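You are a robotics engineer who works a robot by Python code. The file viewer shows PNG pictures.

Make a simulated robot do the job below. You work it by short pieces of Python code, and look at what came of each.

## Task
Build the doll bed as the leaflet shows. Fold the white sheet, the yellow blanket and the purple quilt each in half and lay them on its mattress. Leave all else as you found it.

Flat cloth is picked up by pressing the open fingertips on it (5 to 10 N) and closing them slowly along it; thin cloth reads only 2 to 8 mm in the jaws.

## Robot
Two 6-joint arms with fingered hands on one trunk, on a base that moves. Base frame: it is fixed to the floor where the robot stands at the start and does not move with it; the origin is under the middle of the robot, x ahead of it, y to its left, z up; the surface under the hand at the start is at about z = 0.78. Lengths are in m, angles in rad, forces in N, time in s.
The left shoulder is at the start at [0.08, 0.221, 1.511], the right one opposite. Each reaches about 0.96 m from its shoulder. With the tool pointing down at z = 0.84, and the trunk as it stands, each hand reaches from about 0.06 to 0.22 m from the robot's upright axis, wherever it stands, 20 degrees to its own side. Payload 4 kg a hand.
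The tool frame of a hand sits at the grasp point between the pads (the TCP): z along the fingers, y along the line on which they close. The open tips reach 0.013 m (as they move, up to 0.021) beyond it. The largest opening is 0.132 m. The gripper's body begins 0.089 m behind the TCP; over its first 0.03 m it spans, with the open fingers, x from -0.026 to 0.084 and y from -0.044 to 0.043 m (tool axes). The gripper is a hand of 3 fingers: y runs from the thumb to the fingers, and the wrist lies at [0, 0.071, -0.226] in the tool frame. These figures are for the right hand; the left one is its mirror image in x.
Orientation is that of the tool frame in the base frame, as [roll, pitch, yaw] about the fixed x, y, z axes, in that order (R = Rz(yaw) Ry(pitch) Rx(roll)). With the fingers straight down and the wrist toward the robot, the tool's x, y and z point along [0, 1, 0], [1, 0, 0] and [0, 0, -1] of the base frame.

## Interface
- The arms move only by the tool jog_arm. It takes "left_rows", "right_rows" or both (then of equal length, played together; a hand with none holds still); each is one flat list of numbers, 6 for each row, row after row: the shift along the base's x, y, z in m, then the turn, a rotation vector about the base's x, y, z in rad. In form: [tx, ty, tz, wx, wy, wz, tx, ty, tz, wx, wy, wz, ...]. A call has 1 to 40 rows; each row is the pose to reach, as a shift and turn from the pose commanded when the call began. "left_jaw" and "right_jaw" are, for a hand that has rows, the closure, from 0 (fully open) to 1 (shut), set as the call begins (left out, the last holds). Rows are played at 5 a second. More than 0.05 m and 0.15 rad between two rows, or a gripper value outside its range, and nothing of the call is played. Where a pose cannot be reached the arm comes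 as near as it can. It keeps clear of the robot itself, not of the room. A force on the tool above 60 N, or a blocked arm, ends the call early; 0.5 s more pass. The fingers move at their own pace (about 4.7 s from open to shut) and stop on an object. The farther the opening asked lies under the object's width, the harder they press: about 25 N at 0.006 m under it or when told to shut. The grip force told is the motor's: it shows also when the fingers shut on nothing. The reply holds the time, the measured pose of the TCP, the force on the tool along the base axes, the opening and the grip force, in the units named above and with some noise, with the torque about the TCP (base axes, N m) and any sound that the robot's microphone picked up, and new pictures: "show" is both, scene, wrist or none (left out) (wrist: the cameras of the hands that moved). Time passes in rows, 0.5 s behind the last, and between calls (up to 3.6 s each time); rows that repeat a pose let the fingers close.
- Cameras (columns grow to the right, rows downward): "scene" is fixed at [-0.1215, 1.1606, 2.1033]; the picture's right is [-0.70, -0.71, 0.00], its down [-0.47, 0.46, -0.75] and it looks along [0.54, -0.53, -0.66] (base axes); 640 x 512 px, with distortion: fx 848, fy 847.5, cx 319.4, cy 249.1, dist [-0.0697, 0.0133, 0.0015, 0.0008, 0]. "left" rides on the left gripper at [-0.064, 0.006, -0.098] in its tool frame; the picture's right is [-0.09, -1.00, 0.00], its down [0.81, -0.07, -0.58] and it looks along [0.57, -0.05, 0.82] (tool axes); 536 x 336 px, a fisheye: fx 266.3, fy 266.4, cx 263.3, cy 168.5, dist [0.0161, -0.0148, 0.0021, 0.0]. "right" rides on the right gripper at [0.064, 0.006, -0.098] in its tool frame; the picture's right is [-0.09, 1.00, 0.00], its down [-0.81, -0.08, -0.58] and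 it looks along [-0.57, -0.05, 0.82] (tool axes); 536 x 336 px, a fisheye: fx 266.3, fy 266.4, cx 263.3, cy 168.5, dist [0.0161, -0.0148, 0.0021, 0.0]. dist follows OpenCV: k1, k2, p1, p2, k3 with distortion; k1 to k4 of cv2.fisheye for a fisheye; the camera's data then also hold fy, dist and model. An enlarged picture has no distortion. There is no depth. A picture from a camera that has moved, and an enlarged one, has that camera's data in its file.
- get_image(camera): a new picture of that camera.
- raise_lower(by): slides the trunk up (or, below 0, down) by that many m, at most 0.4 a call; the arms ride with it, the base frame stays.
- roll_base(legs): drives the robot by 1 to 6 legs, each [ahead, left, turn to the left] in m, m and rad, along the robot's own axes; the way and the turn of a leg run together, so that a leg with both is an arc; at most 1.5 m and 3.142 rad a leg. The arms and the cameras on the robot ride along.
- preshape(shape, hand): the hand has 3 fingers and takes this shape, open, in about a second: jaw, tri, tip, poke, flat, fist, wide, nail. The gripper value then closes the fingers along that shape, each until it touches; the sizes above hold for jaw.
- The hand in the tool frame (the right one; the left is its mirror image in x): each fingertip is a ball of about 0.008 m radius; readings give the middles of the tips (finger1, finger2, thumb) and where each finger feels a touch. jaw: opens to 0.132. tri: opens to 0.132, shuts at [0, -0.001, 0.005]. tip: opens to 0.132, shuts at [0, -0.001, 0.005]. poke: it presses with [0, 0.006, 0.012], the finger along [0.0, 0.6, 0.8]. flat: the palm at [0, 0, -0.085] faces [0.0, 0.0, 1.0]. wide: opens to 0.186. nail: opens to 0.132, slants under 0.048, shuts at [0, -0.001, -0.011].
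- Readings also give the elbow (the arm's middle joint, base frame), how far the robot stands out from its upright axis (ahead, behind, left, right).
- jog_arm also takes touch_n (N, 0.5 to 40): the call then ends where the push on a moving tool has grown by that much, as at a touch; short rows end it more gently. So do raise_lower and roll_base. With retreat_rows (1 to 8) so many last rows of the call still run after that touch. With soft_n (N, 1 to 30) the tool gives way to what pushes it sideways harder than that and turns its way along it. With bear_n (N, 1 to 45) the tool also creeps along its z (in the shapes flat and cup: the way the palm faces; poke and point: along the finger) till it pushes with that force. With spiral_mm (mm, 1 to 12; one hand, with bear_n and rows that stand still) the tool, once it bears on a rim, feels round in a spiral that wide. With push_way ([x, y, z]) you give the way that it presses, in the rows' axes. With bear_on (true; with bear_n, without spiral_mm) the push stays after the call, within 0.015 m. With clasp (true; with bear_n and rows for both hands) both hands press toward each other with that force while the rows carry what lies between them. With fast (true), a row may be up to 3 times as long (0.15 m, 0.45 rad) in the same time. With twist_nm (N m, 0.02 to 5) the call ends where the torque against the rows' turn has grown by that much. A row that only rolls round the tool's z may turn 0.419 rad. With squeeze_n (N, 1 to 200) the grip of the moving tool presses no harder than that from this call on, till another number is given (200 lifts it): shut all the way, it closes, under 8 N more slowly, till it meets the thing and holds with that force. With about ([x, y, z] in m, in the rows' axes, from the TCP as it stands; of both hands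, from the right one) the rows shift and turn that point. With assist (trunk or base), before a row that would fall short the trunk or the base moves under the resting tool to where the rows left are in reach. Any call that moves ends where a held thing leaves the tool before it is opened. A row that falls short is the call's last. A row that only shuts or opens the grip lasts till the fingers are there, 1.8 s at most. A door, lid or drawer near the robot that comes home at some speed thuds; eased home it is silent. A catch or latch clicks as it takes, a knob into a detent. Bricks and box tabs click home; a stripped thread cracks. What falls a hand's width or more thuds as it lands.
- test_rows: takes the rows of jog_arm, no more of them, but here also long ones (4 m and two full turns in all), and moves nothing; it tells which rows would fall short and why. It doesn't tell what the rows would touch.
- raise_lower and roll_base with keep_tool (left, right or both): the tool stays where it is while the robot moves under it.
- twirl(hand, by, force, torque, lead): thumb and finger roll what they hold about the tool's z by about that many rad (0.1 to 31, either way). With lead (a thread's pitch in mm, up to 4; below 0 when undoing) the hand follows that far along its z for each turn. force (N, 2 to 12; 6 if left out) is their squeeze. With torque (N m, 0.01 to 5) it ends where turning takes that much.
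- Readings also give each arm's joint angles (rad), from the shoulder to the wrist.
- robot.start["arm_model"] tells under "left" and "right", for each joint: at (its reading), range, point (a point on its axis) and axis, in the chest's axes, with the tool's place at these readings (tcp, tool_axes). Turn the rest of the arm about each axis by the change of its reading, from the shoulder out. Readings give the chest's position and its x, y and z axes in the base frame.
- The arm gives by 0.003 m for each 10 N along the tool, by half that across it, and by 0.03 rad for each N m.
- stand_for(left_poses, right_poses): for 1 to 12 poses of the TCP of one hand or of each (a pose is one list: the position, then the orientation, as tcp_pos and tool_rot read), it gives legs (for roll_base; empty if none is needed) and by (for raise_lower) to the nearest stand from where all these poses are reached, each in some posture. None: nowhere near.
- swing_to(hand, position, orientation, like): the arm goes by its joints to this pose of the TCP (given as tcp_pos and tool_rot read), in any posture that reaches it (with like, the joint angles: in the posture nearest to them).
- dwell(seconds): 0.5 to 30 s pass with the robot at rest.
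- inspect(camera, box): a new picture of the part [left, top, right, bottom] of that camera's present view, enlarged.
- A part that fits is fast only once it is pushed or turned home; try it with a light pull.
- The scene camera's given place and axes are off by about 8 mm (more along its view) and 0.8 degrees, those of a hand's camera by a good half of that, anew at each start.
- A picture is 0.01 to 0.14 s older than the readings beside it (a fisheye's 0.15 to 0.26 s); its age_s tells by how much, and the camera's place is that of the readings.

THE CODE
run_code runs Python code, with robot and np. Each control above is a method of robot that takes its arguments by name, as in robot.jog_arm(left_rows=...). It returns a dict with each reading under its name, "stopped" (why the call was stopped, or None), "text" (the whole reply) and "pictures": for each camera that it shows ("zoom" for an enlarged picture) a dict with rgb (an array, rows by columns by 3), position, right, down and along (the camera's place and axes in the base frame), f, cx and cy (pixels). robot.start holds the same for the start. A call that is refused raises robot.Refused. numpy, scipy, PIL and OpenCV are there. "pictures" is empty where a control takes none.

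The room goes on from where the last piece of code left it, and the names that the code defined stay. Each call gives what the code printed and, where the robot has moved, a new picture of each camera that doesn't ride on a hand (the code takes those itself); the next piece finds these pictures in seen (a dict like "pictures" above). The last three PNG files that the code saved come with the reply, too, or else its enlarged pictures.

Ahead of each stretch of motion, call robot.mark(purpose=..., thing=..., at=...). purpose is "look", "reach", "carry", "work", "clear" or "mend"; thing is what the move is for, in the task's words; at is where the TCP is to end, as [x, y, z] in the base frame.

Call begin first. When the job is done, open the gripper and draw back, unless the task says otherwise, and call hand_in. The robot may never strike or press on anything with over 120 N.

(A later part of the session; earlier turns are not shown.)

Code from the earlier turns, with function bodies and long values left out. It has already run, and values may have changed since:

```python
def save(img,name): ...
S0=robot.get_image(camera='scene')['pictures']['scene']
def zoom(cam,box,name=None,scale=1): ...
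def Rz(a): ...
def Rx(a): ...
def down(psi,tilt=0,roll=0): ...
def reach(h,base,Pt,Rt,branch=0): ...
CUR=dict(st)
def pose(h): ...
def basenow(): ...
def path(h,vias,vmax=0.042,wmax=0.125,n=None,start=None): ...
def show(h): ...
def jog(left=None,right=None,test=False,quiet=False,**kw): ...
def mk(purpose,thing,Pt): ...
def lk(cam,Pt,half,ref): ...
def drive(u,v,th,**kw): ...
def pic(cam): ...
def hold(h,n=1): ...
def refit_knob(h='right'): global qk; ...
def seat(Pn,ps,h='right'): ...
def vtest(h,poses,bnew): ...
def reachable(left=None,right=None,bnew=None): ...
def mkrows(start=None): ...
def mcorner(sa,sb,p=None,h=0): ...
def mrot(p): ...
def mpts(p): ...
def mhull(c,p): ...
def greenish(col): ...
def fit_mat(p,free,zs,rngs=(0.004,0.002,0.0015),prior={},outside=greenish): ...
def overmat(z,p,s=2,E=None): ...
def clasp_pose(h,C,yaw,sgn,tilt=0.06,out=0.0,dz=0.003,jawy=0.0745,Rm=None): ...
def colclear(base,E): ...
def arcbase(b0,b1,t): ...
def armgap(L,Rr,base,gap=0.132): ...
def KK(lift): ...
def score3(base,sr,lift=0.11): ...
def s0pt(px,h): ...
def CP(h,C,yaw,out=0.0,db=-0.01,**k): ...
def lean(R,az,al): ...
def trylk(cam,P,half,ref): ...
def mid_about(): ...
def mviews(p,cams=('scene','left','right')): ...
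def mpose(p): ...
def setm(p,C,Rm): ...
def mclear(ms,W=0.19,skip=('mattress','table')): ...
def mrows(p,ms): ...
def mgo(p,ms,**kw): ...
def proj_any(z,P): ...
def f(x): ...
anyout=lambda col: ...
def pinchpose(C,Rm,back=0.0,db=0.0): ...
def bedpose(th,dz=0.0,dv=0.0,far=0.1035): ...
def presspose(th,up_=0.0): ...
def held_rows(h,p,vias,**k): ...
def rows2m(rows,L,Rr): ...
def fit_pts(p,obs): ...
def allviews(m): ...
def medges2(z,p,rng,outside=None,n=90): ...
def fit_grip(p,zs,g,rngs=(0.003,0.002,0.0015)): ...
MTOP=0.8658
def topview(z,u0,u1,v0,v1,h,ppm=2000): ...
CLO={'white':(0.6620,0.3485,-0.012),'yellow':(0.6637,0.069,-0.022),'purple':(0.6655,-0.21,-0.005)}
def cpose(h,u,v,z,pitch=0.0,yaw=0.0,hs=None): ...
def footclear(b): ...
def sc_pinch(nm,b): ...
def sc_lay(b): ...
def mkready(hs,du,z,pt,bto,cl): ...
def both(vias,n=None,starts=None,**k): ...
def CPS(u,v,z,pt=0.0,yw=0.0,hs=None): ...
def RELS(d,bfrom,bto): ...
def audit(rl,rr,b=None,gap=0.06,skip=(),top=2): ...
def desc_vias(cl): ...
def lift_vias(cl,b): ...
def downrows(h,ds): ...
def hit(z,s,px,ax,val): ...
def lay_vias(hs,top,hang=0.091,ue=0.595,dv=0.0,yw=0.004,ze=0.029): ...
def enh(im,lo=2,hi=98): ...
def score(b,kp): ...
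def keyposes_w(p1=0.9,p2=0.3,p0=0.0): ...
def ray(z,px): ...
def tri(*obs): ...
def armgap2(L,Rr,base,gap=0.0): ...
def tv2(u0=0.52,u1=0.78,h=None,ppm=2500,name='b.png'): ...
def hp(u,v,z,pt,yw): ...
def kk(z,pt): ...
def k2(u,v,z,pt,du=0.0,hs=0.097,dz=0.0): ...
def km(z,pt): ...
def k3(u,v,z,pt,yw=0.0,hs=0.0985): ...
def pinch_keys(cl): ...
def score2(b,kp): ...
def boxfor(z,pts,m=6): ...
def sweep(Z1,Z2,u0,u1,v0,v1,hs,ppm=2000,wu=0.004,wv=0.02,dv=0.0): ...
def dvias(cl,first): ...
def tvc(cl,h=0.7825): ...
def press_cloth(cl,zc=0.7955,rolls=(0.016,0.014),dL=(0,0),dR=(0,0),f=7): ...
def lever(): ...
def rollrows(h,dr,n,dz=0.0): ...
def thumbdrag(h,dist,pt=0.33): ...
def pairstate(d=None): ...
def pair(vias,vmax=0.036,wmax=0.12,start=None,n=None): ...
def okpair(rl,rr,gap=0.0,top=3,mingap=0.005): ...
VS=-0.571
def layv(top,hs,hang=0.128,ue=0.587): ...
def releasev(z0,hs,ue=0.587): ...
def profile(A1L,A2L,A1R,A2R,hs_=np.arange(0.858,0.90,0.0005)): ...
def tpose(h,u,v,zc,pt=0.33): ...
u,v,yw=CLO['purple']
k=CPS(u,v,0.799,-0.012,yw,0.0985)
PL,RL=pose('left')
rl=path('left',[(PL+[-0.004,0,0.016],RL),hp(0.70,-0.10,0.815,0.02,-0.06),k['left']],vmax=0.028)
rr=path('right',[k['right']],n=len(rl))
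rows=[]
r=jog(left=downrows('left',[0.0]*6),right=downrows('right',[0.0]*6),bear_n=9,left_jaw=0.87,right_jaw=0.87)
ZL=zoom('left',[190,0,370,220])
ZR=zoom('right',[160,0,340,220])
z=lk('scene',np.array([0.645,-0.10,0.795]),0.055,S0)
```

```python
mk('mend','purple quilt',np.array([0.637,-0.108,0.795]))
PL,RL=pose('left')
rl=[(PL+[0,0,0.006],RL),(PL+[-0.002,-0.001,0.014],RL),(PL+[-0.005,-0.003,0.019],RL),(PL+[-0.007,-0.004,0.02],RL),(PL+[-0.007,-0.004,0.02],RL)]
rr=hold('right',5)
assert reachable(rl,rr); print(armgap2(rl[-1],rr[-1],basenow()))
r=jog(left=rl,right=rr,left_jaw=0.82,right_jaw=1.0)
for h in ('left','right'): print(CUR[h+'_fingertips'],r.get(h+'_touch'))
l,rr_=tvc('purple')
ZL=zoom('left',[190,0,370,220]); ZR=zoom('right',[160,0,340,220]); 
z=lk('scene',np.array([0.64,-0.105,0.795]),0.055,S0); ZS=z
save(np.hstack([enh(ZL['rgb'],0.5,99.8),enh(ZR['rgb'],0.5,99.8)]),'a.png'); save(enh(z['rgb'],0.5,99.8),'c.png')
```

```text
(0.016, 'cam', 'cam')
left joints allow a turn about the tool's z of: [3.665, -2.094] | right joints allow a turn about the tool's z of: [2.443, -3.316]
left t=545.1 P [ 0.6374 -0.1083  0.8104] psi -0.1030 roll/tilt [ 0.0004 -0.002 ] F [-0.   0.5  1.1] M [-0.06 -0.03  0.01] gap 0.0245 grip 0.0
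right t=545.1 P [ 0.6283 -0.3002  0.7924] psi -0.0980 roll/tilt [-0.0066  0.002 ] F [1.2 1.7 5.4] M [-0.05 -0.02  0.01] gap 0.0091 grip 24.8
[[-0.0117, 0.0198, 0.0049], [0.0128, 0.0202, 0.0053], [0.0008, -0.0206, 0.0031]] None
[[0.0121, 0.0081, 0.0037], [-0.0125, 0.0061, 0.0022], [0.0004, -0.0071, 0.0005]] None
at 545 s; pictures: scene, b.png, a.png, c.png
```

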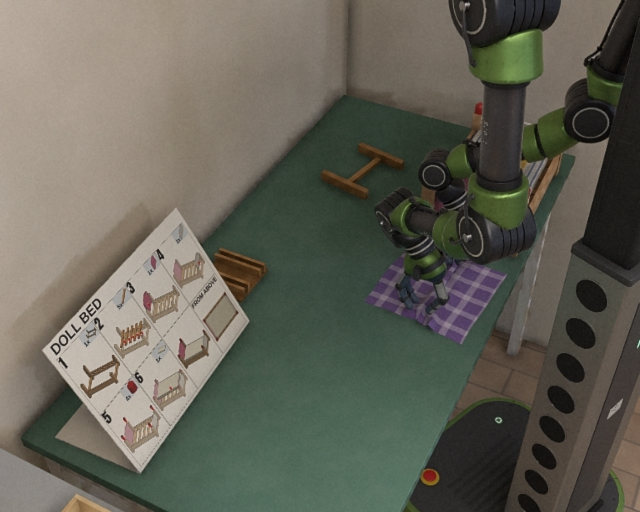

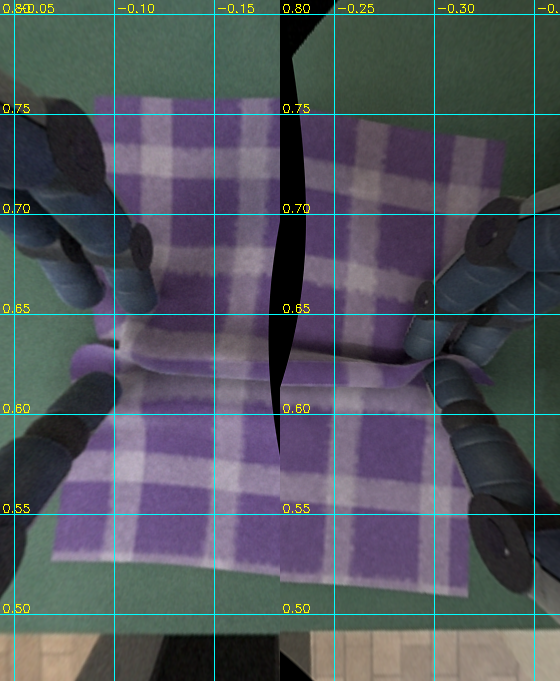

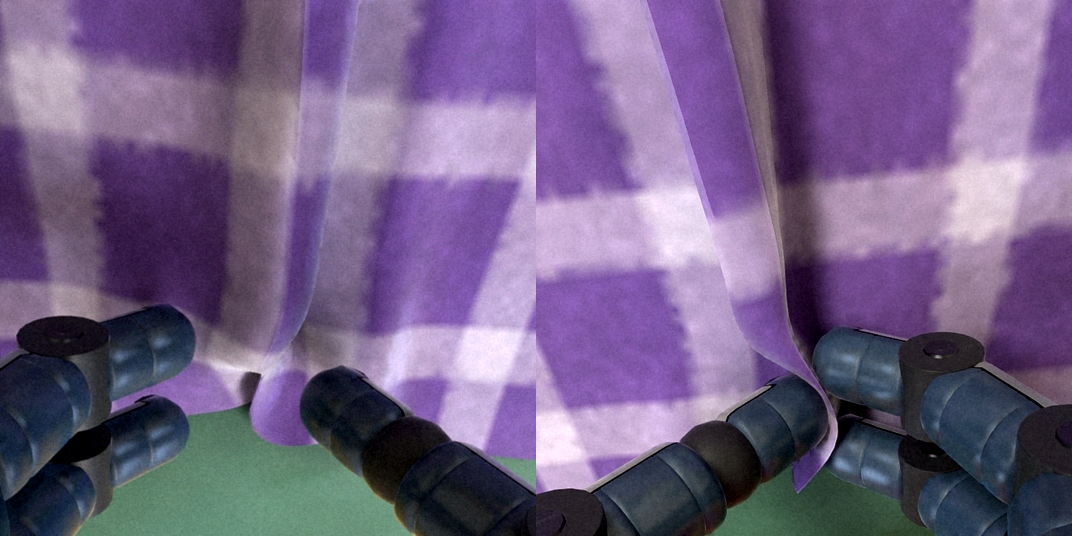

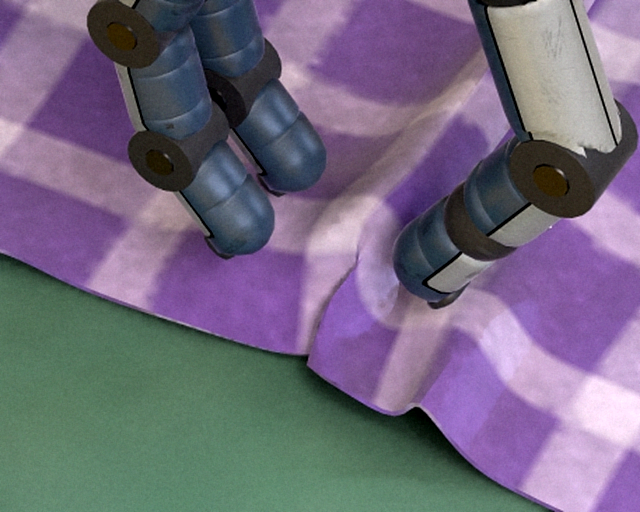

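```python
P,R=pose('left'); R=Rz(-0.1)@down(0,0,0.002); dz=P[2]-0.7935
rl=[(P+[-0.005*min(1,2.5*s),-0.0045*min(1,2.5*s),-dz*s],R) for s in (0.3,0.6,0.85,0.97,1.0,1.0)]
print(armgap2(rl[-1],pose('right'),basenow())); assert reachable(rl,None)
r=jog(left=rl,bear_n=6); assert not r['stopped']
ZL0=zoom('left',[190,0,370,220])
print(CUR['left_fingertips'])
save(enh(ZL0['rgb'],0.5,99.8),'a.png'); z=lk('scene',np.array([0.64,-0.105,0.795]),0.055,S0); save(enh(z['rgb'],0.5,99.8),'c.png')
```

```text
(0.009, 'cam', 'cam')
left joints allow a turn about the tool's z of: [3.665, -2.094]
left t=546.6 P [ 0.6323 -0.1132  0.7975] psi -0.1030 roll/tilt [ 0.0004 -0.002 ] F [0.3 0.  1. ] M [0.03 0.02 0.02] gap 0.0245 grip 0.0
[[-0.0117, 0.0198, 0.0049], [0.0128, 0.0202, 0.0053], [0.0008, -0.0206, 0.0031]]
at 547 s; pictures: scene, a.png, c.png
```

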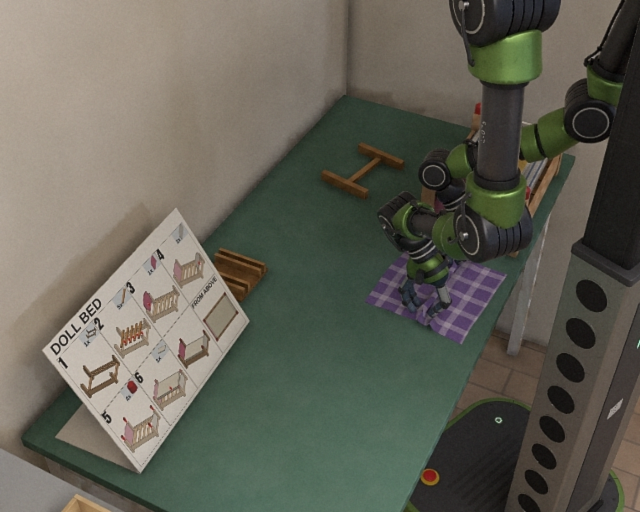

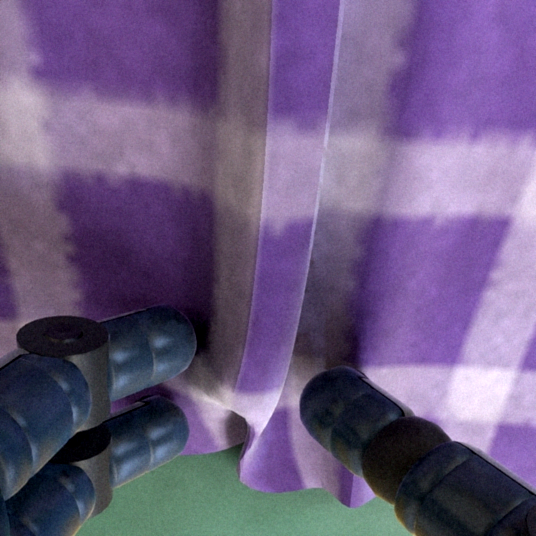

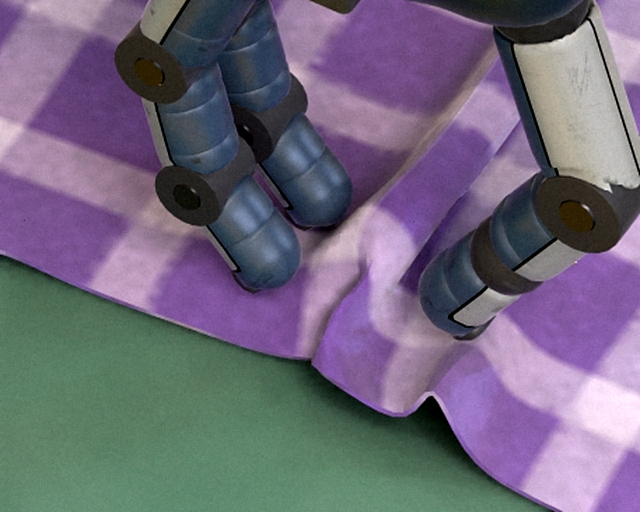

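```python
r=jog(left=downrows('left',[0.002,0.0035,0.0035]),bear_n=6)
r=jog(left=downrows('left',[0.0]*4),bear_n=6,left_jaw=0.9)
print(CUR['left_fingertips'])
ZL0=zoom('left',[190,0,370,220])
save(enh(ZL0['rgb'],0.5,99.8),'a.png'); z=lk('scene',np.array([0.64,-0.105,0.795]),0.055,S0); save(enh(z['rgb'],0.5,99.8),'c.png')
```

```text
left joints allow a turn about the tool's z of: [3.665, -2.094]
left t=547.5 P [ 0.6326 -0.1136  0.795 ] psi -0.1030 roll/tilt [-0.0016 -0.002 ] F [-0.   0.9  4.2] M [ 0.02 -0.11  0.04] gap 0.0248 grip 0.1
left_mean force: [-0.1, 0.92, 3.62] | right_mean force: [1.06, 2.0, 5.75] | left joints allow a turn about the tool's z of: [3.665, -2.094]
left t=549.4 P [ 0.6323 -0.1133  0.7934] psi -0.1030 roll/tilt [ 0.0004 -0.002 ] F [0.2 1.6 6.7] M [-0.04  0.01  0.02] gap 0.007 grip 0.9
[[-0.0112, 0.0089, 0.004], [0.0114, 0.0081, 0.0037], [-0.001, -0.0088, 0.0027]]
at 550 s; pictures: scene, a.png, c.png
```

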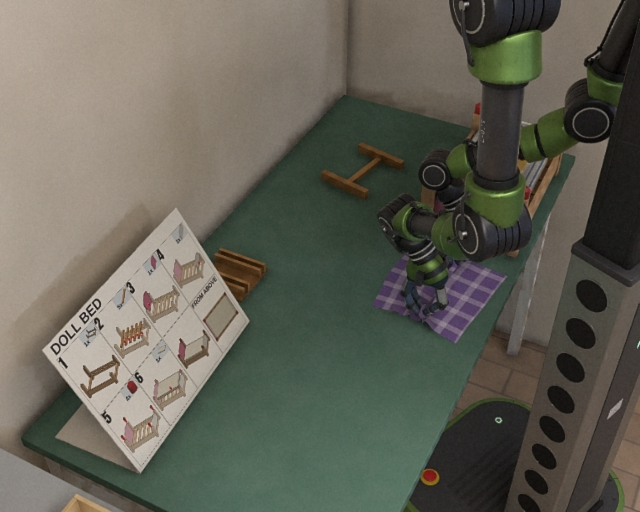

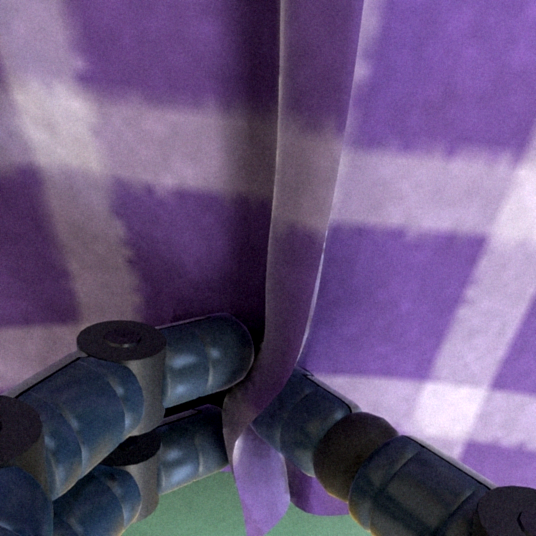

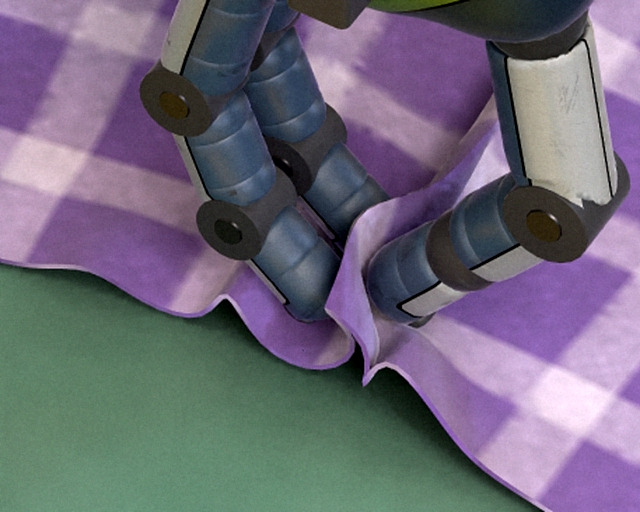

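```python
r=jog(left=downrows('left',[0.0]*3),bear_n=6,left_jaw=1.0)
assert not r['stopped'] and min(CUR['left_finger_force'],CUR['right_finger_force'])>15
X=pairstate(); HP=X[5]-0.0003; print(np.round(X,4))
mk('carry','purple quilt',np.array([0.587,VS,0.897]))
rl,rr=pair([(X[0],X[1],0.806,0.03,-0.05,HP),(X[0]+0.005,X[1],0.85,0.2,-0.05,HP)],vmax=0.016)
assert okpair(rl,rr,mingap=0.004)
r=jog(left=rl,right=rr)
print(CUR['left_fingertips'],CUR['right_fingertips'])
l=pic('left'); rr_=pic('right'); save(np.hstack([l['rgb'],rr_['rgb']]),'c.png')
z=lk('scene',np.array([0.635,-0.17,0.82]),0.16,S0); save(z['rgb'],'a.png')
```

```text
left_mean force: [1.56, 1.8, 4.9] | right_mean force: [0.72, 1.93, 5.97] | left joints allow a turn about the tool's z of: [3.665, -2.094]
left t=550.5 P [ 0.6334 -0.1136  0.7931] psi -0.1030 roll/tilt [-0.0036 -0.002 ] F [1.8 1.4 5. ] M [-0.09 -0.09  0.03] gap 0.0046 grip 24.9
[ 0.6309 -0.2069  0.7883 -0.0069 -0.027   0.0933]
  left n=7 m=0.30 col=0.174  clear: [('table', 'cam', 0.097, 0), ('table', 'palm', 0.098, 0), ('head', 'cam', 0.182, 1)]
  right n=7 m=0.19 col=0.191  clear: [('postFL', 'wrist', 0.034, 0), ('head', 'wrist', 0.039, 0), ('head', 'palm', 0.04, 0)]
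(0.006, 'cam', 'cam')
left joints allow a turn about the tool's z of: [4.014, -1.745] | right joints allow a turn about the tool's z of: [2.443, -3.316]
left t=552.6 P [ 0.6386 -0.1137  0.853 ] psi -0.0494 roll/tilt [-0.2026  0.002 ] F [-0.3 -0.5  0.4] M [ 0.05 -0.04 -0.01] gap 0.0046 grip 25.1
right t=552.6 P [ 0.6288 -0.3002  0.8521] psi -0.0503 roll/tilt [-0.2116 -0.0031] F [ 0.3  0.2 -0.2] M [-0.05  0.06  0.01] gap 0.008 grip 25.2
[[-0.0121, 0.006, 0.0032], [0.0125, 0.0062, 0.0032], [0.0008, -0.0059, 0.0008]] [[0.0124, 0.0058, 0.0026], [-0.0117, 0.006, 0.003], [0.0004, -0.0071, 0.0005]]
at 553 s; pictures: scene, c.png, a.png
```

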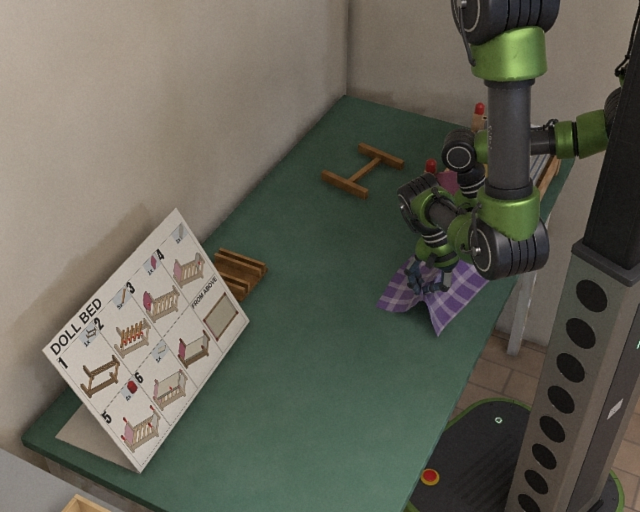

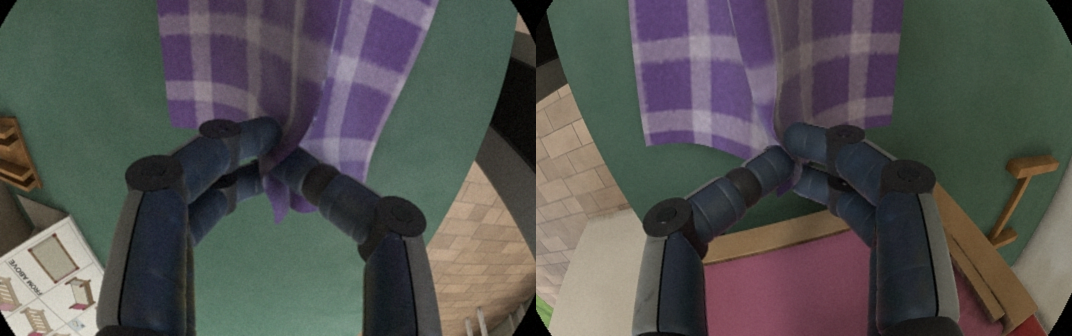

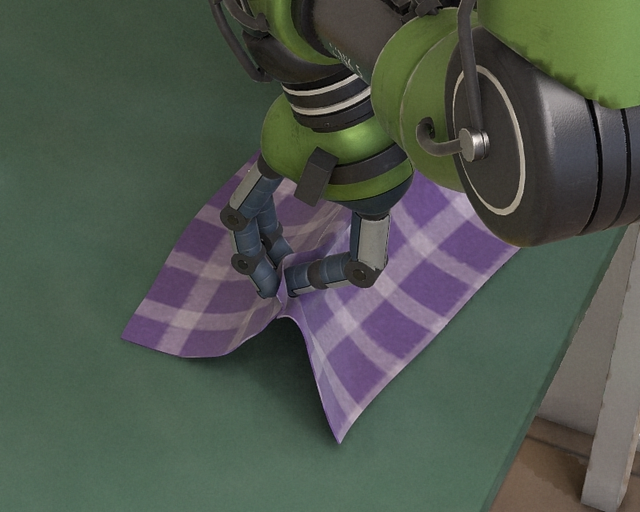

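```python
rl,rr=pair([(0.665,-0.207,0.96,0.55,-0.04,HP),(0.72,-0.225,1.09,0.9,-0.03,HP),(0.745,-0.30,1.13,0.98,-0.02,HP),(0.745,-0.45,1.13,0.98,0.0,HP),(0.735,-0.571,1.105,0.9,0.005,HP)],vmax=0.036)
print([np.round(0.5*(a[0]+b[0]),3).tolist() for a,b in zip(rl,rr)][5:])
assert okpair(rl,rr,mingap=0.004)
r=jog(left=rl,right=rr); assert not r['stopped']
l=pic('left'); rr_=pic('right'); save(np.hstack([l['rgb'],rr_['rgb']]),'c.png')
z=lk('scene',np.array([0.74,-0.50,1.04]),0.13,S0); save(z['rgb'],'a.png'); ZS=z
ZL=zoom('left',[230,0,470,190]); ZR=zoom('right',[60,0,300,190]); save(np.hstack([enh(ZL['rgb'],1,99.5),enh(ZR['rgb'],1,99.5)]),'b.png')
```

```text
[[0.682, -0.21, 1.017], [0.695, -0.214, 1.049], [0.71, -0.221, 1.08], [0.724, -0.236, 1.106], [0.735, -0.264, 1.123], [0.741, -0.296, 1.132], [0.741, -0.331, 1.132], [0.741, -0.366, 1.132], [0.741, -0.4, 1.132], [0.741, -0.435, 1.132], [0.741, -0.47, 1.132], [0.739, -0.504, 1.126], [0.735, -0.538, 1.118], [0.732, -0.563, 1.11], [0.731, -0.571, 1.108]]
  left n=20 m=0.09 col=0.186  clear: [('postFL', 'finger', 0.129, 17), ('head', 'finger', 0.135, 16), ('table', 'palm', 0.16, 0)]
  right n=20 m=0.20 col=0.149  clear: [('head', 'palm', 0.046, 0), ('head', 'finger', 0.061, 0), ('postNL', 'palm', 0.062, 0)]
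(0.006, 'cam', 'cam')
left joints allow a turn about the tool's z of: [0.349, -1.571] | right joints allow a turn about the tool's z of: [0.524, -1.92]
left t=557.9 P [ 0.7307 -0.478   1.1073] psi 0.0069 roll/tilt [-0.9126 -0.0046] F [-0.   0.9 -1.7] M [-0.15 -0.18 -0.1 ] gap 0.0046 grip 24.9
right t=557.9 P [ 0.7317 -0.6642  1.108 ] psi -0.0013 roll/tilt [-0.9096  0.0015] F [-1.  -1.4  1.1] M [0.09 0.03 0.2 ] gap 0.008 grip 25.0
at 558 s; pictures: scene, c.png, a.png, b.png
```

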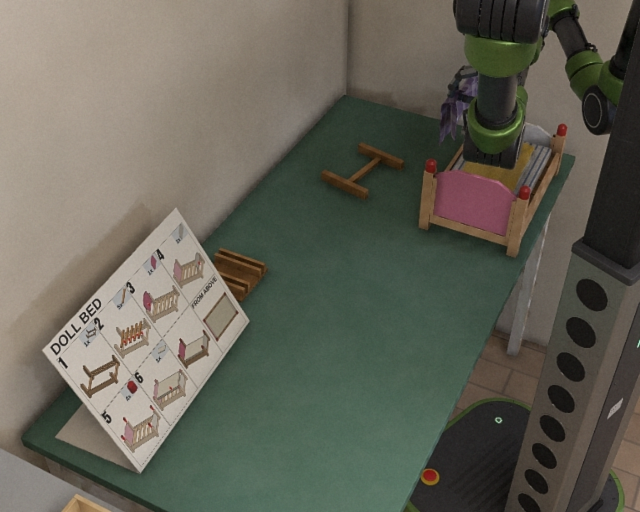

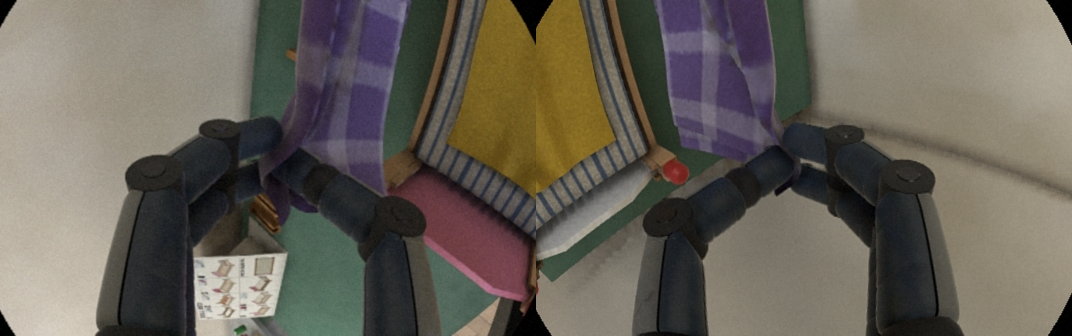

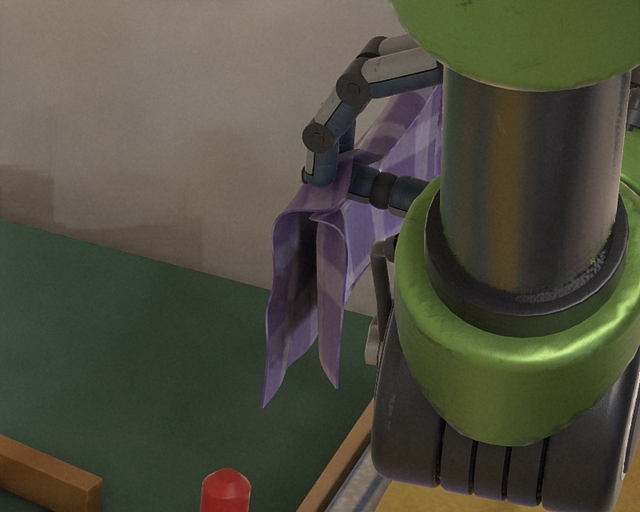

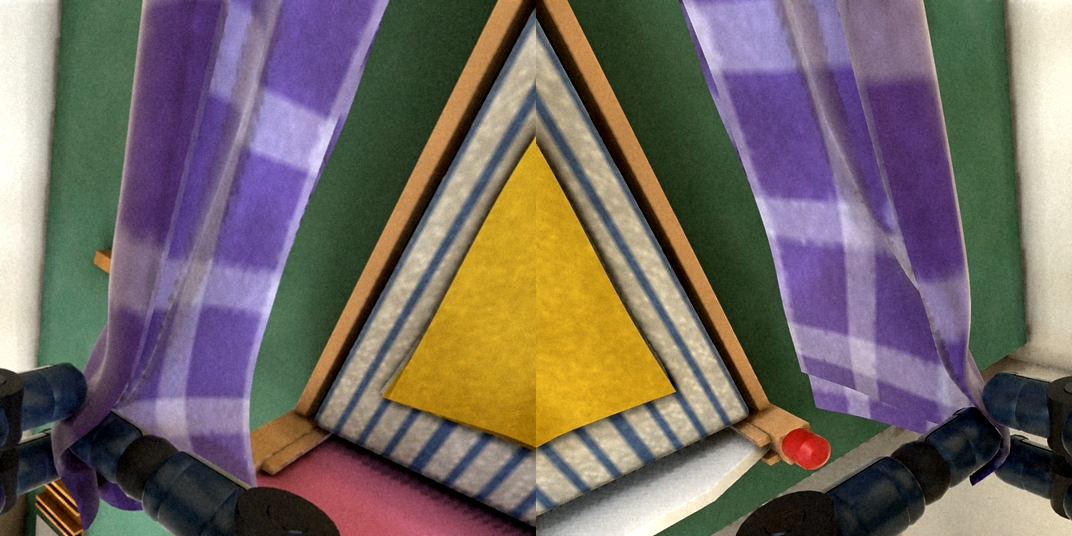

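```python
X,e=tri((ZL,(255,487)),(ZS,(338,388))); print('nearL',X,e)
for v in (-0.44,-0.447,-0.454): print(v,'nearL',np.round(hit(ZS,1,(338,388),1,v),3),'farL',np.round(hit(ZS,1,(262,407),1,v),3))
for v in (-0.686,-0.692): print(v,'nearR',np.round(hit(ZR,1,(801-536,372),1,v),3),'farR',np.round(hit(ZR,1,(815-536,407),1,v),3))
for z in (0.99,1.0): print(z,[np.round(hit(ZL,1,p,2,z),3)[:2].tolist() for p in ((250,400),(275,290),(320,165),(388,0))],[np.round(hit(ZR,1,(p[0]-536,p[1]),2,z),3)[:2].tolist() for p in ((801,372),(775,270),(735,140),(682,0))])
print(np.round(pairstate(),4))
```

```text
nearL [ 0.7038 -0.433   1.0143] [0.0011, 0.0011]
-0.44 nearL [ 0.705 -0.44   1.009] farL [ 0.743 -0.44   0.986]
-0.447 nearL [ 0.707 -0.447  1.004] farL [ 0.745 -0.447  0.981]
-0.454 nearL [ 0.709 -0.454  1.   ] farL [ 0.747 -0.454  0.976]
-0.686 nearR [ 0.75  -0.686  0.945] farR [ 0.731 -0.686  0.993]
-0.692 nearR [ 0.756 -0.692  0.929] farR [ 0.736 -0.692  0.98 ]
0.99 [[0.732, -0.458], [0.741, -0.508], [0.743, -0.552], [0.742, -0.594]] [[0.732, -0.669], [0.738, -0.625], [0.742, -0.581], [0.742, -0.546]]
1.0 [[0.728, -0.462], [0.736, -0.51], [0.738, -0.552], [0.737, -0.591]] [[0.728, -0.665], [0.734, -0.623], [0.738, -0.582], [0.738, -0.549]]
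[ 0.7347 -0.5711  1.1049  0.8991  0.0055  0.0931]
at 558 s; pictures: none, as the robot has not moved
```

```python
bn=basenow(); VP=-0.573
def rep2(vias,b=None):
    b=b or basenow()
    for x in vias:
        k=CPS(*x); rs=[reach(h,b,*k[h]) for h in k]
        print(np.round(x,3),[None if r_ is None else round(float(r_[1]),2) for r_ in rs],None if any(r_ is None for r_ in rs) else (armgap2(k['left'],k['right'],b),round(float(min(colclear(b,r_[2]) for r_ in rs)),3)))
vp=[(0.63,VP,1.06,0.62,0.005,HP),(0.565,VP,1.022,0.38,0.005,HP),(0.548,VP,1.003,0.30,0.005,HP),(0.577,VP,0.985,0.27,0.005,HP),(0.617,VP,0.955,0.2,0.005,HP),(0.665,VP,0.912,0.1,0.005,HP),(0.69,VP,0.894,0.06,0.005,HP),(0.72,VP,0.897,0.2,0.005,HP)]
rep2(vp)
for b in ((bn[0]-0.03,bn[1],bn[2],bn[3]),(bn[0],bn[1],-0.5,bn[3]),(bn[0],bn[1]-0.04,-0.5,bn[3])):
    print(np.round(b,3)); rep2(vp,b)
```

```text
[ 0.63  -0.573  1.06   0.62   0.005  0.093] [0.2, 0.05] ((0.006, 'cam', 'cam'), 0.195)
[ 0.565 -0.573  1.022  0.38   0.005  0.093] [0.27, 0.01] ((0.003, 'wrist', 'fore'), 0.185)
[ 0.548 -0.573  1.003  0.3    0.005  0.093] [0.31, 0.02] ((0.002, 'wrist', 'fore'), 0.184)
[ 0.577 -0.573  0.985  0.27   0.005  0.093] [0.34, 0.02] ((0.006, 'cam', 'cam'), 0.203)
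[ 0.617 -0.573  0.955  0.2    0.005  0.093] [0.38, 0.04] ((0.006, 'cam', 'cam'), 0.231)
[ 0.665 -0.573  0.912  0.1    0.005  0.093] [0.43, 0.09] ((0.006, 'cam', 'cam'), 0.276)
[ 0.69  -0.573  0.894  0.06   0.005  0.093] [0.12, 0.14] ((0.006, 'cam', 'cam'), 0.313)
[ 0.72  -0.573  0.897  0.2    0.005  0.093] [0.23, 0.22] ((0.006, 'cam', 'cam'), 0.304)
[ 0.332 -0.155 -0.369  1.583]
[ 0.63  -0.573  1.06   0.62   0.005  0.093] [0.2, 0.05] ((0.006, 'cam', 'cam'), 0.209)
[ 0.565 -0.573  1.022  0.38   0.005  0.093] [0.25, -0.01] ((0.006, 'cam', 'cam'), 0.202)
[ 0.548 -0.573  1.003  0.3    0.005  0.093] [0.29, -0.0] ((0.006, 'cam', 'cam'), 0.201)
[ 0.577 -0.573  0.985  0.27   0.005  0.093] [0.32, 0.01] ((0.006, 'cam', 'cam'), 0.218)
[ 0.617 -0.573  0.955  0.2    0.005  0.093] [0.36, 0.03] ((0.006, 'cam', 'cam'), 0.244)
[ 0.665 -0.573  0.912  0.1    0.005  0.093] [0.33, 0.1] ((0.006, 'cam', 'cam'), 0.296)
[ 0.69  -0.573  0.894  0.06   0.005  0.093] [None, 0.17] None
[ 0.72  -0.573  0.897  0.2    0.005  0.093] [0.03, 0.25] ((0.006, 'cam', 'cam'), 0.334)
[ 0.362 -0.155 -0.5    1.583]
[ 0.63  -0.573  1.06   0.62   0.005  0.093] [0.17, 0.05] ((0.006, 'cam', 'cam'), 0.202)
[ 0.565 -0.573  1.022  0.38   0.005  0.093] [0.25, -0.01] ((0.006, 'cam', 'cam'), 0.198)
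[ 0.548 -0.573  1.003  0.3    0.005  0.093] [0.3, -0.0] ((0.006, 'cam', 'cam'), 0.198)
[ 0.577 -0.573  0.985  0.27   0.005  0.093] [0.32, 0.01] ((0.006, 'cam', 'cam'), 0.208)
[ 0.617 -0.573  0.955  0.2    0.005  0.093] [0.36, 0.03] ((0.006, 'cam', 'cam'), 0.228)
[ 0.665 -0.573  0.912  0.1    0.005  0.093] [0.42, 0.1] ((0.006, 'cam', 'cam'), 0.266)
[ 0.69  -0.573  0.894  0.06   0.005  0.093] [0.42, 0.17] ((0.006, 'cam', 'cam'), 0.294)
[ 0.72  -0.573  0.897  0.2    0.005  0.093] [0.47, 0.25] ((0.006, 'cam', 'cam'), 0.288)
[ 0.362 -0.195 -0.5    1.583]
[ 0.63  -0.573  1.06   0.62   0.005  0.093] [0.13, 0.04] ((0.006, 'cam', 'cam'), 0.187)
[ 0.565 -0.573  1.022  0.38   0.005  0.093] [0.22, -0.03] ((0.006, 'cam', 'cam'), 0.177)
[ 0.548 -0.573  1.003  0.3    0.005  0.093] [0.27, -0.03] ((0.006, 'cam', 'cam'), 0.176)
[ 0.577 -0.573  0.985  0.27   0.005  0.093] [0.29, -0.02] ((0.006, 'cam', 'cam'), 0.195)
[ 0.617 -0.573  0.955  0.2    0.005  0.093] [0.31, -0.01] ((0.006, 'cam', 'cam'), 0.21)
[ 0.665 -0.573  0.912  0.1    0.005  0.093] [0.36, 0.06] ((0.006, 'cam', 'cam'), 0.242)
[ 0.69  -0.573  0.894  0.06   0.005  0.093] [0.38, 0.11] ((0.006, 'cam', 'cam'), 0.264)
[ 0.72  -0.573  0.897  0.2    0.005  0.093] [0.42, 0.2] ((0.006, 'cam', 'cam'), 0.26)
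at 558 s; pictures: none, as the robot has not moved
```

```python
vp=[(0.64,VP,1.065,0.66,0.005,HP),(0.58,VP,1.027,0.44,0.005,HP),(0.565,VP,1.008,0.36,0.005,HP),(0.592,VP,0.990,0.31,0.005,HP),(0.63,VP,0.960,0.24,0.005,HP),(0.675,VP,0.916,0.15,0.005,HP),(0.697,VP,0.896,0.11,0.005,HP)]
rep2(vp)
rl,rr=pair(vp,vmax=0.017,wmax=0.1)
assert okpair(rl,rr,mingap=0.003)
mk('carry','purple quilt',np.array([0.697,VP,0.90]))
r=jog(left=rl,right=rr)
l,rr_=tv2(0.52,0.76,ppm=2800,h=MTOP+0.012)
ZL=zoom('left',[230,0,490,200]); ZR=zoom('right',[40,0,300,200]); save(np.hstack([enh(ZL['rgb'],1,99.5),enh(ZR['rgb'],1,99.5)]),'a.png')
```

```text
[ 0.64  -0.573  1.065  0.66   0.005  0.093] [0.19, 0.07] ((0.006, 'cam', 'cam'), 0.196)
[ 0.58  -0.573  1.027  0.44   0.005  0.093] [0.26, 0.03] ((0.004, 'wrist', 'fore'), 0.186)
[ 0.565 -0.573  1.008  0.36   0.005  0.093] [0.3, 0.03] ((0.004, 'wrist', 'fore'), 0.186)
[ 0.592 -0.573  0.99   0.31   0.005  0.093] [0.32, 0.03] ((0.006, 'cam', 'cam'), 0.207)
[ 0.63  -0.573  0.96   0.24   0.005  0.093] [0.37, 0.05] ((0.006, 'cam', 'cam'), 0.232)
[ 0.675 -0.573  0.916  0.15   0.005  0.093] [0.47, 0.11] ((0.006, 'cam', 'cam'), 0.273)
[ 0.697 -0.573  0.896  0.11   0.005  0.093] [0.2, 0.16] ((0.006, 'cam', 'cam'), 0.305)
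  left n=24 m=0.19 col=0.195  clear: [('mattress', 'finger', 0.02, 23), ('railF', 'finger', 0.048, 23), ('postFL', 'finger', 0.054, 23)]
  right n=24 m=0.03 col=0.185  clear: [('mattress', 'finger', 0.02, 23), ('railF', 'finger', 0.048, 23), ('postFR', 'finger', 0.051, 23)]
(0.003, 'wrist', 'fore')
Traceback (most recent call last):
  File "code276", line 4, in <module>
    assert okpair(rl,rr,mingap=0.003)
           ~~~~~~^^^^^^^^^^^^^^^^^^^^
AssertionError
at 558 s; pictures: none, as the robot has not moved
```

```python
vp=[(0.645,VP,1.065,0.66,0.005,HP),(0.588,VP,1.027,0.445,0.005,HP),(0.571,VP,1.008,0.365,0.005,HP),(0.597,VP,0.990,0.315,0.005,HP),(0.633,VP,0.960,0.24,0.005,HP),(0.677,VP,0.916,0.15,0.005,HP),(0.697,VP,0.896,0.11,0.005,HP)]
rl,rr=pair(vp,vmax=0.017,wmax=0.1)
assert okpair(rl,rr,mingap=0.004)
mk('carry','purple quilt',np.array([0.697,VP,0.90]))
r=jog(left=rl,right=rr)
l,rr_=tv2(0.52,0.76,ppm=2800,h=MTOP+0.012)
ZL=zoom('left',[230,0,490,200]); ZR=zoom('right',[40,0,300,200]); save(np.hstack([enh(ZL['rgb'],1,99.5),enh(ZR['rgb'],1,99.5)]),'a.png')
```

```text
left n=24 m=0.19 col=0.197  clear: [('mattress', 'finger', 0.02, 23), ('railF', 'finger', 0.048, 23), ('postFL', 'finger', 0.054, 23)]
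  right n=24 m=0.03 col=0.188  clear: [('mattress', 'finger', 0.02, 23), ('railF', 'finger', 0.048, 23), ('postFR', 'finger', 0.051, 23)]
(0.005, 'wrist', 'fore')
Traceback (most recent call last):
  File "code277", line 3, in <module>
    assert okpair(rl,rr,mingap=0.004)
           ~~~~~~^^^^^^^^^^^^^^^^^^^^
AssertionError
at 558 s; pictures: none, as the robot has not moved
```

```python
print([round(float(reach('right',basenow(),*x)[1]),3) for x in rr])
assert min(reach('right',basenow(),*x)[1] for x in rr)>0.02 and reachable(rl,rr)
mk('carry','purple quilt',np.array([0.697,VP,0.90]))
r=jog(left=rl,right=rr)
l,rr_=tv2(0.52,0.76,ppm=2800,h=MTOP+0.012)
ZL=zoom('left',[230,0,490,200]); ZR=zoom('right',[40,0,300,200]); save(np.hstack([enh(ZL['rgb'],1,99.5),enh(ZR['rgb'],1,99.5)]),'a.png')
```

```text
[0.186, 0.168, 0.145, 0.124, 0.104, 0.085, 0.069, 0.055, 0.042, 0.032, 0.027, 0.029, 0.034, 0.031, 0.031, 0.034, 0.04, 0.05, 0.064, 0.081, 0.102, 0.127, 0.15, 0.158]
left joints allow a turn about the tool's z of: [0.175, -1.745] | right joints allow a turn about the tool's z of: [3.84, -2.269]
left t=563.2 P [ 0.6955 -0.4792  0.9004] psi 0.0029 roll/tilt [-0.1226  0.0091] F [ 0.2 -0.1  0.3] M [-0.03  0.02  0.02] gap 0.0046 grip 25.0
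right t=563.2 P [ 0.6968 -0.6653  0.9001] psi 0.0071 roll/tilt [-0.1276  0.007 ] F [0.  0.1 0.9] M [-0.02  0.01  0.02] gap 0.0077 grip 25.2
at 563 s; pictures: scene, b.png, c.png, a.png
```

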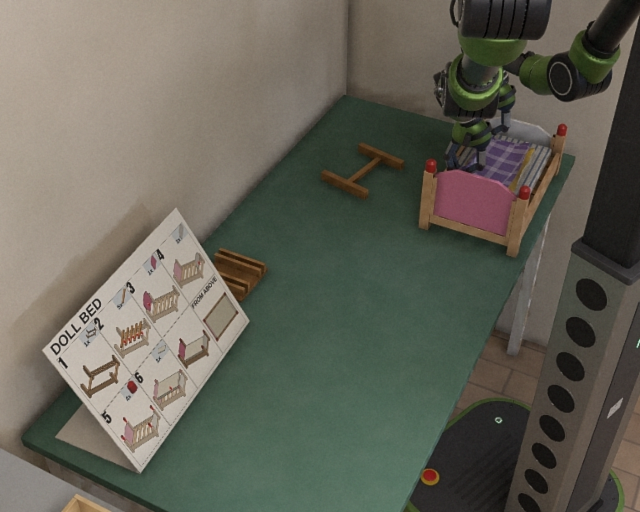

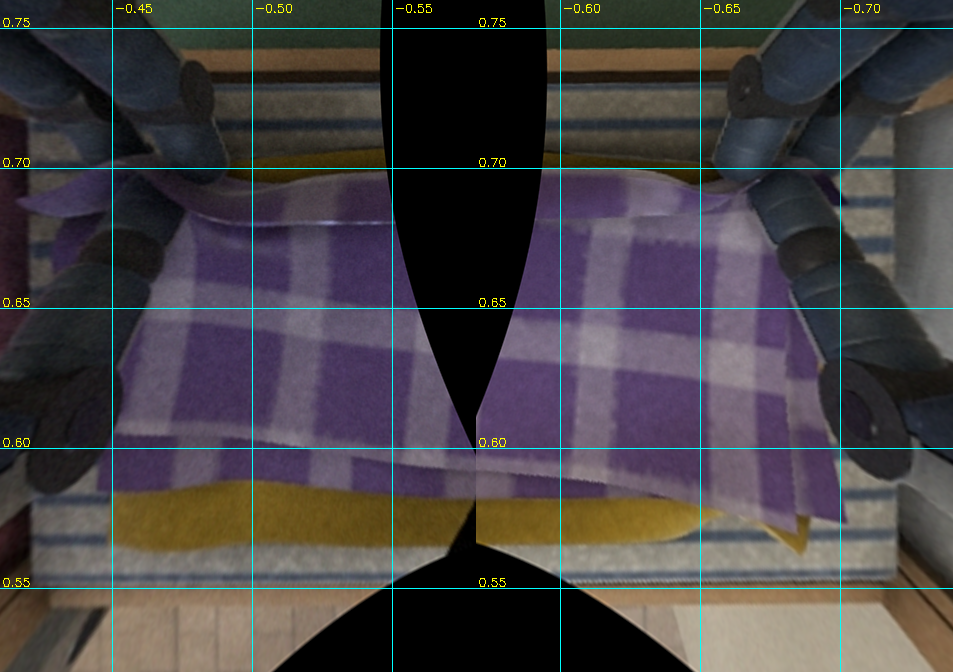

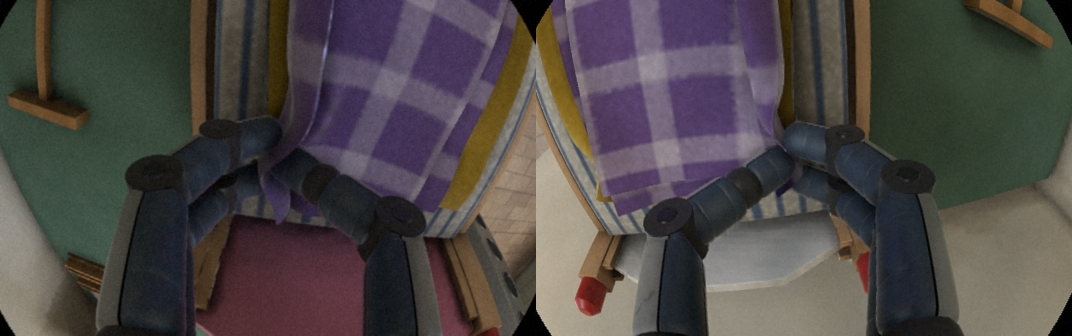

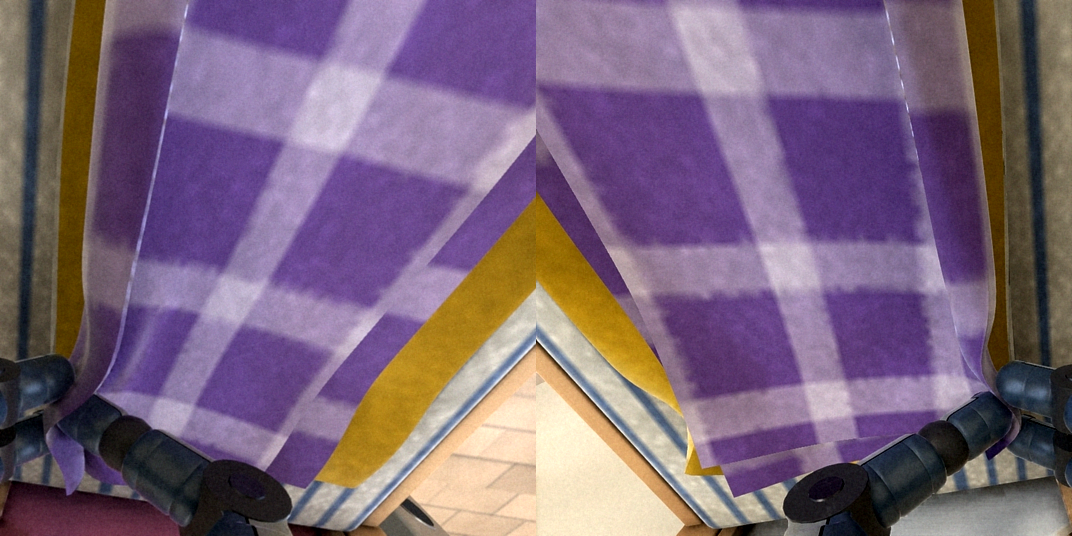

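```python
mk('clear','purple quilt',np.array([0.73,VP,0.96]))
k=[CPS(u_,VP,z_,p_,0.005,HP+e_) for u_,z_,p_,e_ in ((0.698,0.8955,0.11,0),(0.70,0.895,0.12,0),(0.703,0.895,0.13,0.0005))]
l2,r2=pair([(0.722,VP,0.897,0.22,0.005,HP+0.001),(0.742,VP,0.901,0.30,0.005,HP+0.002),(0.745,VP,0.925,0.36,0.005,HP+0.003),(0.73,VP,0.975,0.48,0.005,HP+0.005)],vmax=0.012,start=k[-1])
rl=[x['left'] for x in k]+l2; rr=[x['right'] for x in k]+r2
assert okpair(rl,rr,gap=0.027,mingap=0.004)
r=jog(left=rl,right=rr,left_jaw=0.80,right_jaw=0.80)
l,rr_=tv2(0.52,0.76,ppm=2800,h=MTOP+0.012)
z=lk('scene',np.array([0.64,-0.57,0.88]),0.13,S0); save(z['rgb'],'a.png'); ZS=z
```

```text
left n=15 m=0.20 col=0.246  clear: [('mattress', 'finger', 0.017, 4), ('railF', 'finger', 0.037, 6), ('postFL', 'palm', 0.05, 6)]
  right n=15 m=0.16 col=0.271  clear: [('mattress', 'finger', 0.017, 4), ('railF', 'finger', 0.037, 4), ('postFR', 'finger', 0.048, 8)]
(0.006, 'cam', 'cam')
left joints allow a turn about the tool's z of: [0.873, -1.571] | right joints allow a turn about the tool's z of: [3.84, -2.094]
left t=566.8 P [ 0.7274 -0.4754  0.9792] psi 0.0087 roll/tilt [-0.4886 -0.0055] F [ 0.1  0.5 -0.3] M [-0.11 -0.01 -0.03] gap 0.0273 grip 0.0
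right t=566.8 P [ 0.7286 -0.672   0.9788] psi 0.0055 roll/tilt [-0.4866  0.0011] F [-0.3 -0.9  0.2] M [ 0.07 -0.04  0.07] gap 0.0259 grip 0.0
at 567 s; pictures: scene, b.png, c.png, a.png
```

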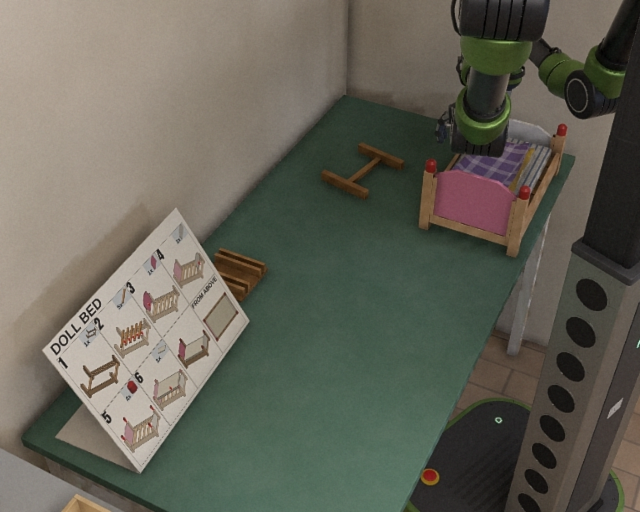

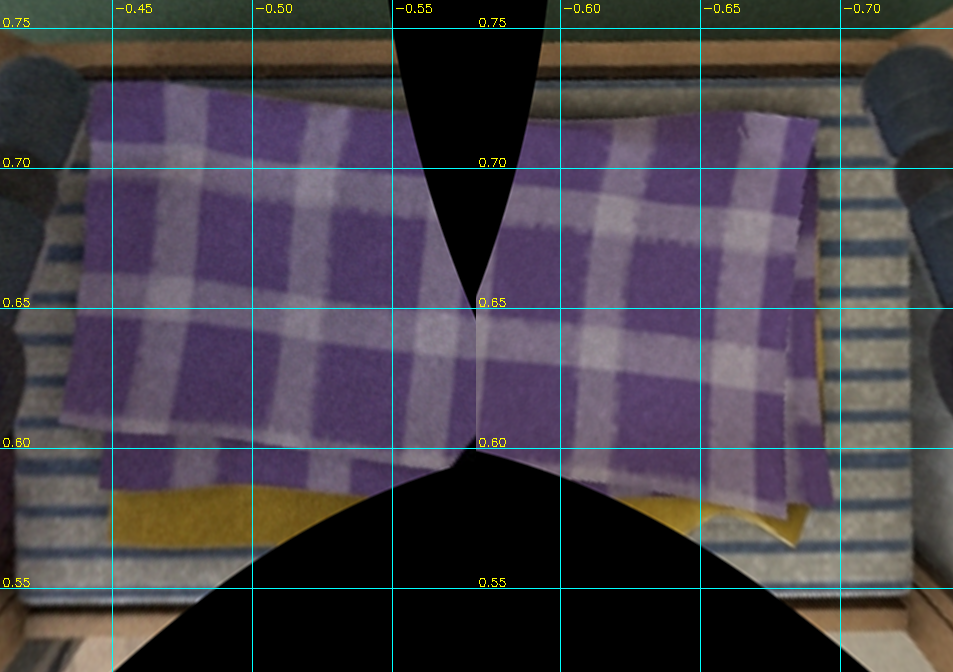

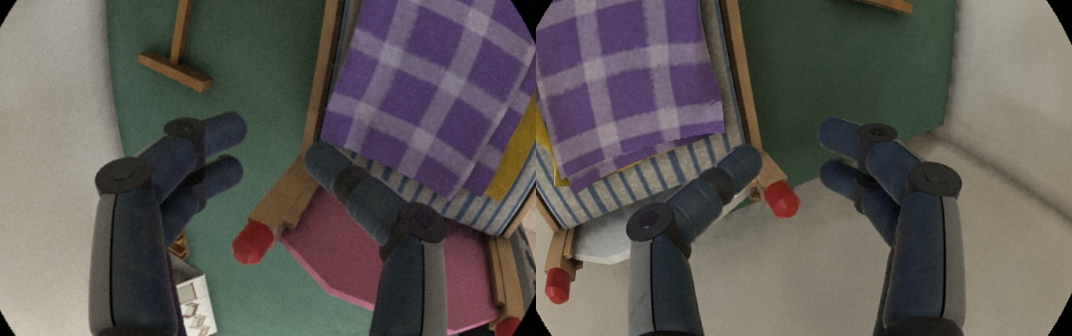

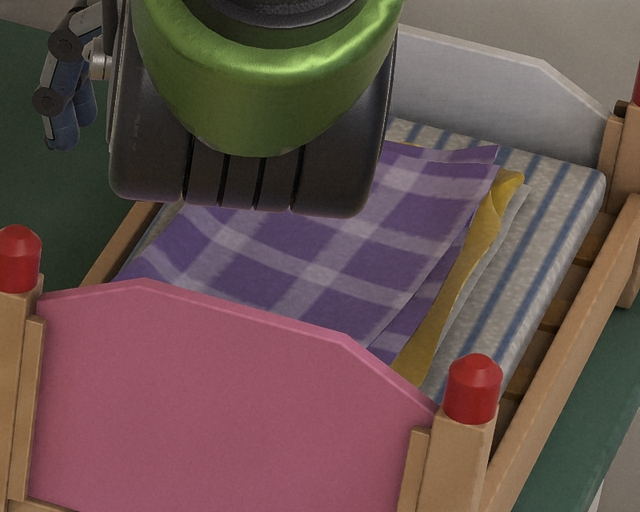

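```python
mk('clear','doll bed',np.array([0.42,-0.50,1.10]))
rl,rr=pair([(0.725,-0.57,1.04,0.7,0.0,0.102),(0.71,-0.56,1.10,0.88,-0.02,0.108)],vmax=0.035)
assert okpair(rl,rr,gap=0.132,mingap=0.004)
r=jog(left=rl,right=rr,left_jaw=0.0,right_jaw=0.0,quiet=True); assert not r['stopped']
b0=basenow(); bE=(0.06,-0.16,b0[2]); print(footclear(bE+(1.58,)))
r=drive(*bE); show('left'); show('right')
z=lk('scene',np.array([0.635,-0.57,0.87]),0.21,S0); save(z['rgb'],'a.png'); ZS=z
z2=lk('scene',np.array([0.64,-0.58,0.875]),0.11,S0); save(z2['rgb'],'b.png')
l=pic('left'); rr_=pic('right'); save(np.hstack([l['rgb'],rr_['rgb']]),'c.png')
```

```text
left n=6 m=0.17 col=0.197  clear: [('head', 'finger', 0.067, 2), ('mattress', 'finger', 0.071, 0), ('postFL', 'finger', 0.075, 0)]
  right n=6 m=0.18 col=0.209  clear: [('mattress', 'finger', 0.071, 0), ('foot', 'finger', 0.073, 0), ('postFR', 'finger', 0.084, 0)]
(0.018, 'cam', 'cam')
left joints allow a turn about the tool's z of: [0.175, -1.571] | right joints allow a turn about the tool's z of: [0.524, -1.92]
0.45783780942218333
stopped None base [ 0.0537 -0.1557 -0.3723  1.5833] odo [0.1011, -0.1285, -0.06]
left t=571.6 P [ 0.3999 -0.4536  1.1024] psi -0.0245 roll/tilt [-0.8956  0.003 ] F [-0.8  0.5 -0.7] M [-0.1  -0.18 -0.03] gap 0.1316 grip 0.0
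right t=571.6 P [ 0.3947 -0.6694  1.1028] psi -0.0200 roll/tilt [-0.8956 -0.006 ] F [-1.7 -1.4  0.6] M [ 0.09 -0.15  0.19] gap 0.1316 grip 0.0
at 572 s; pictures: scene, a.png, b.png, c.png
```

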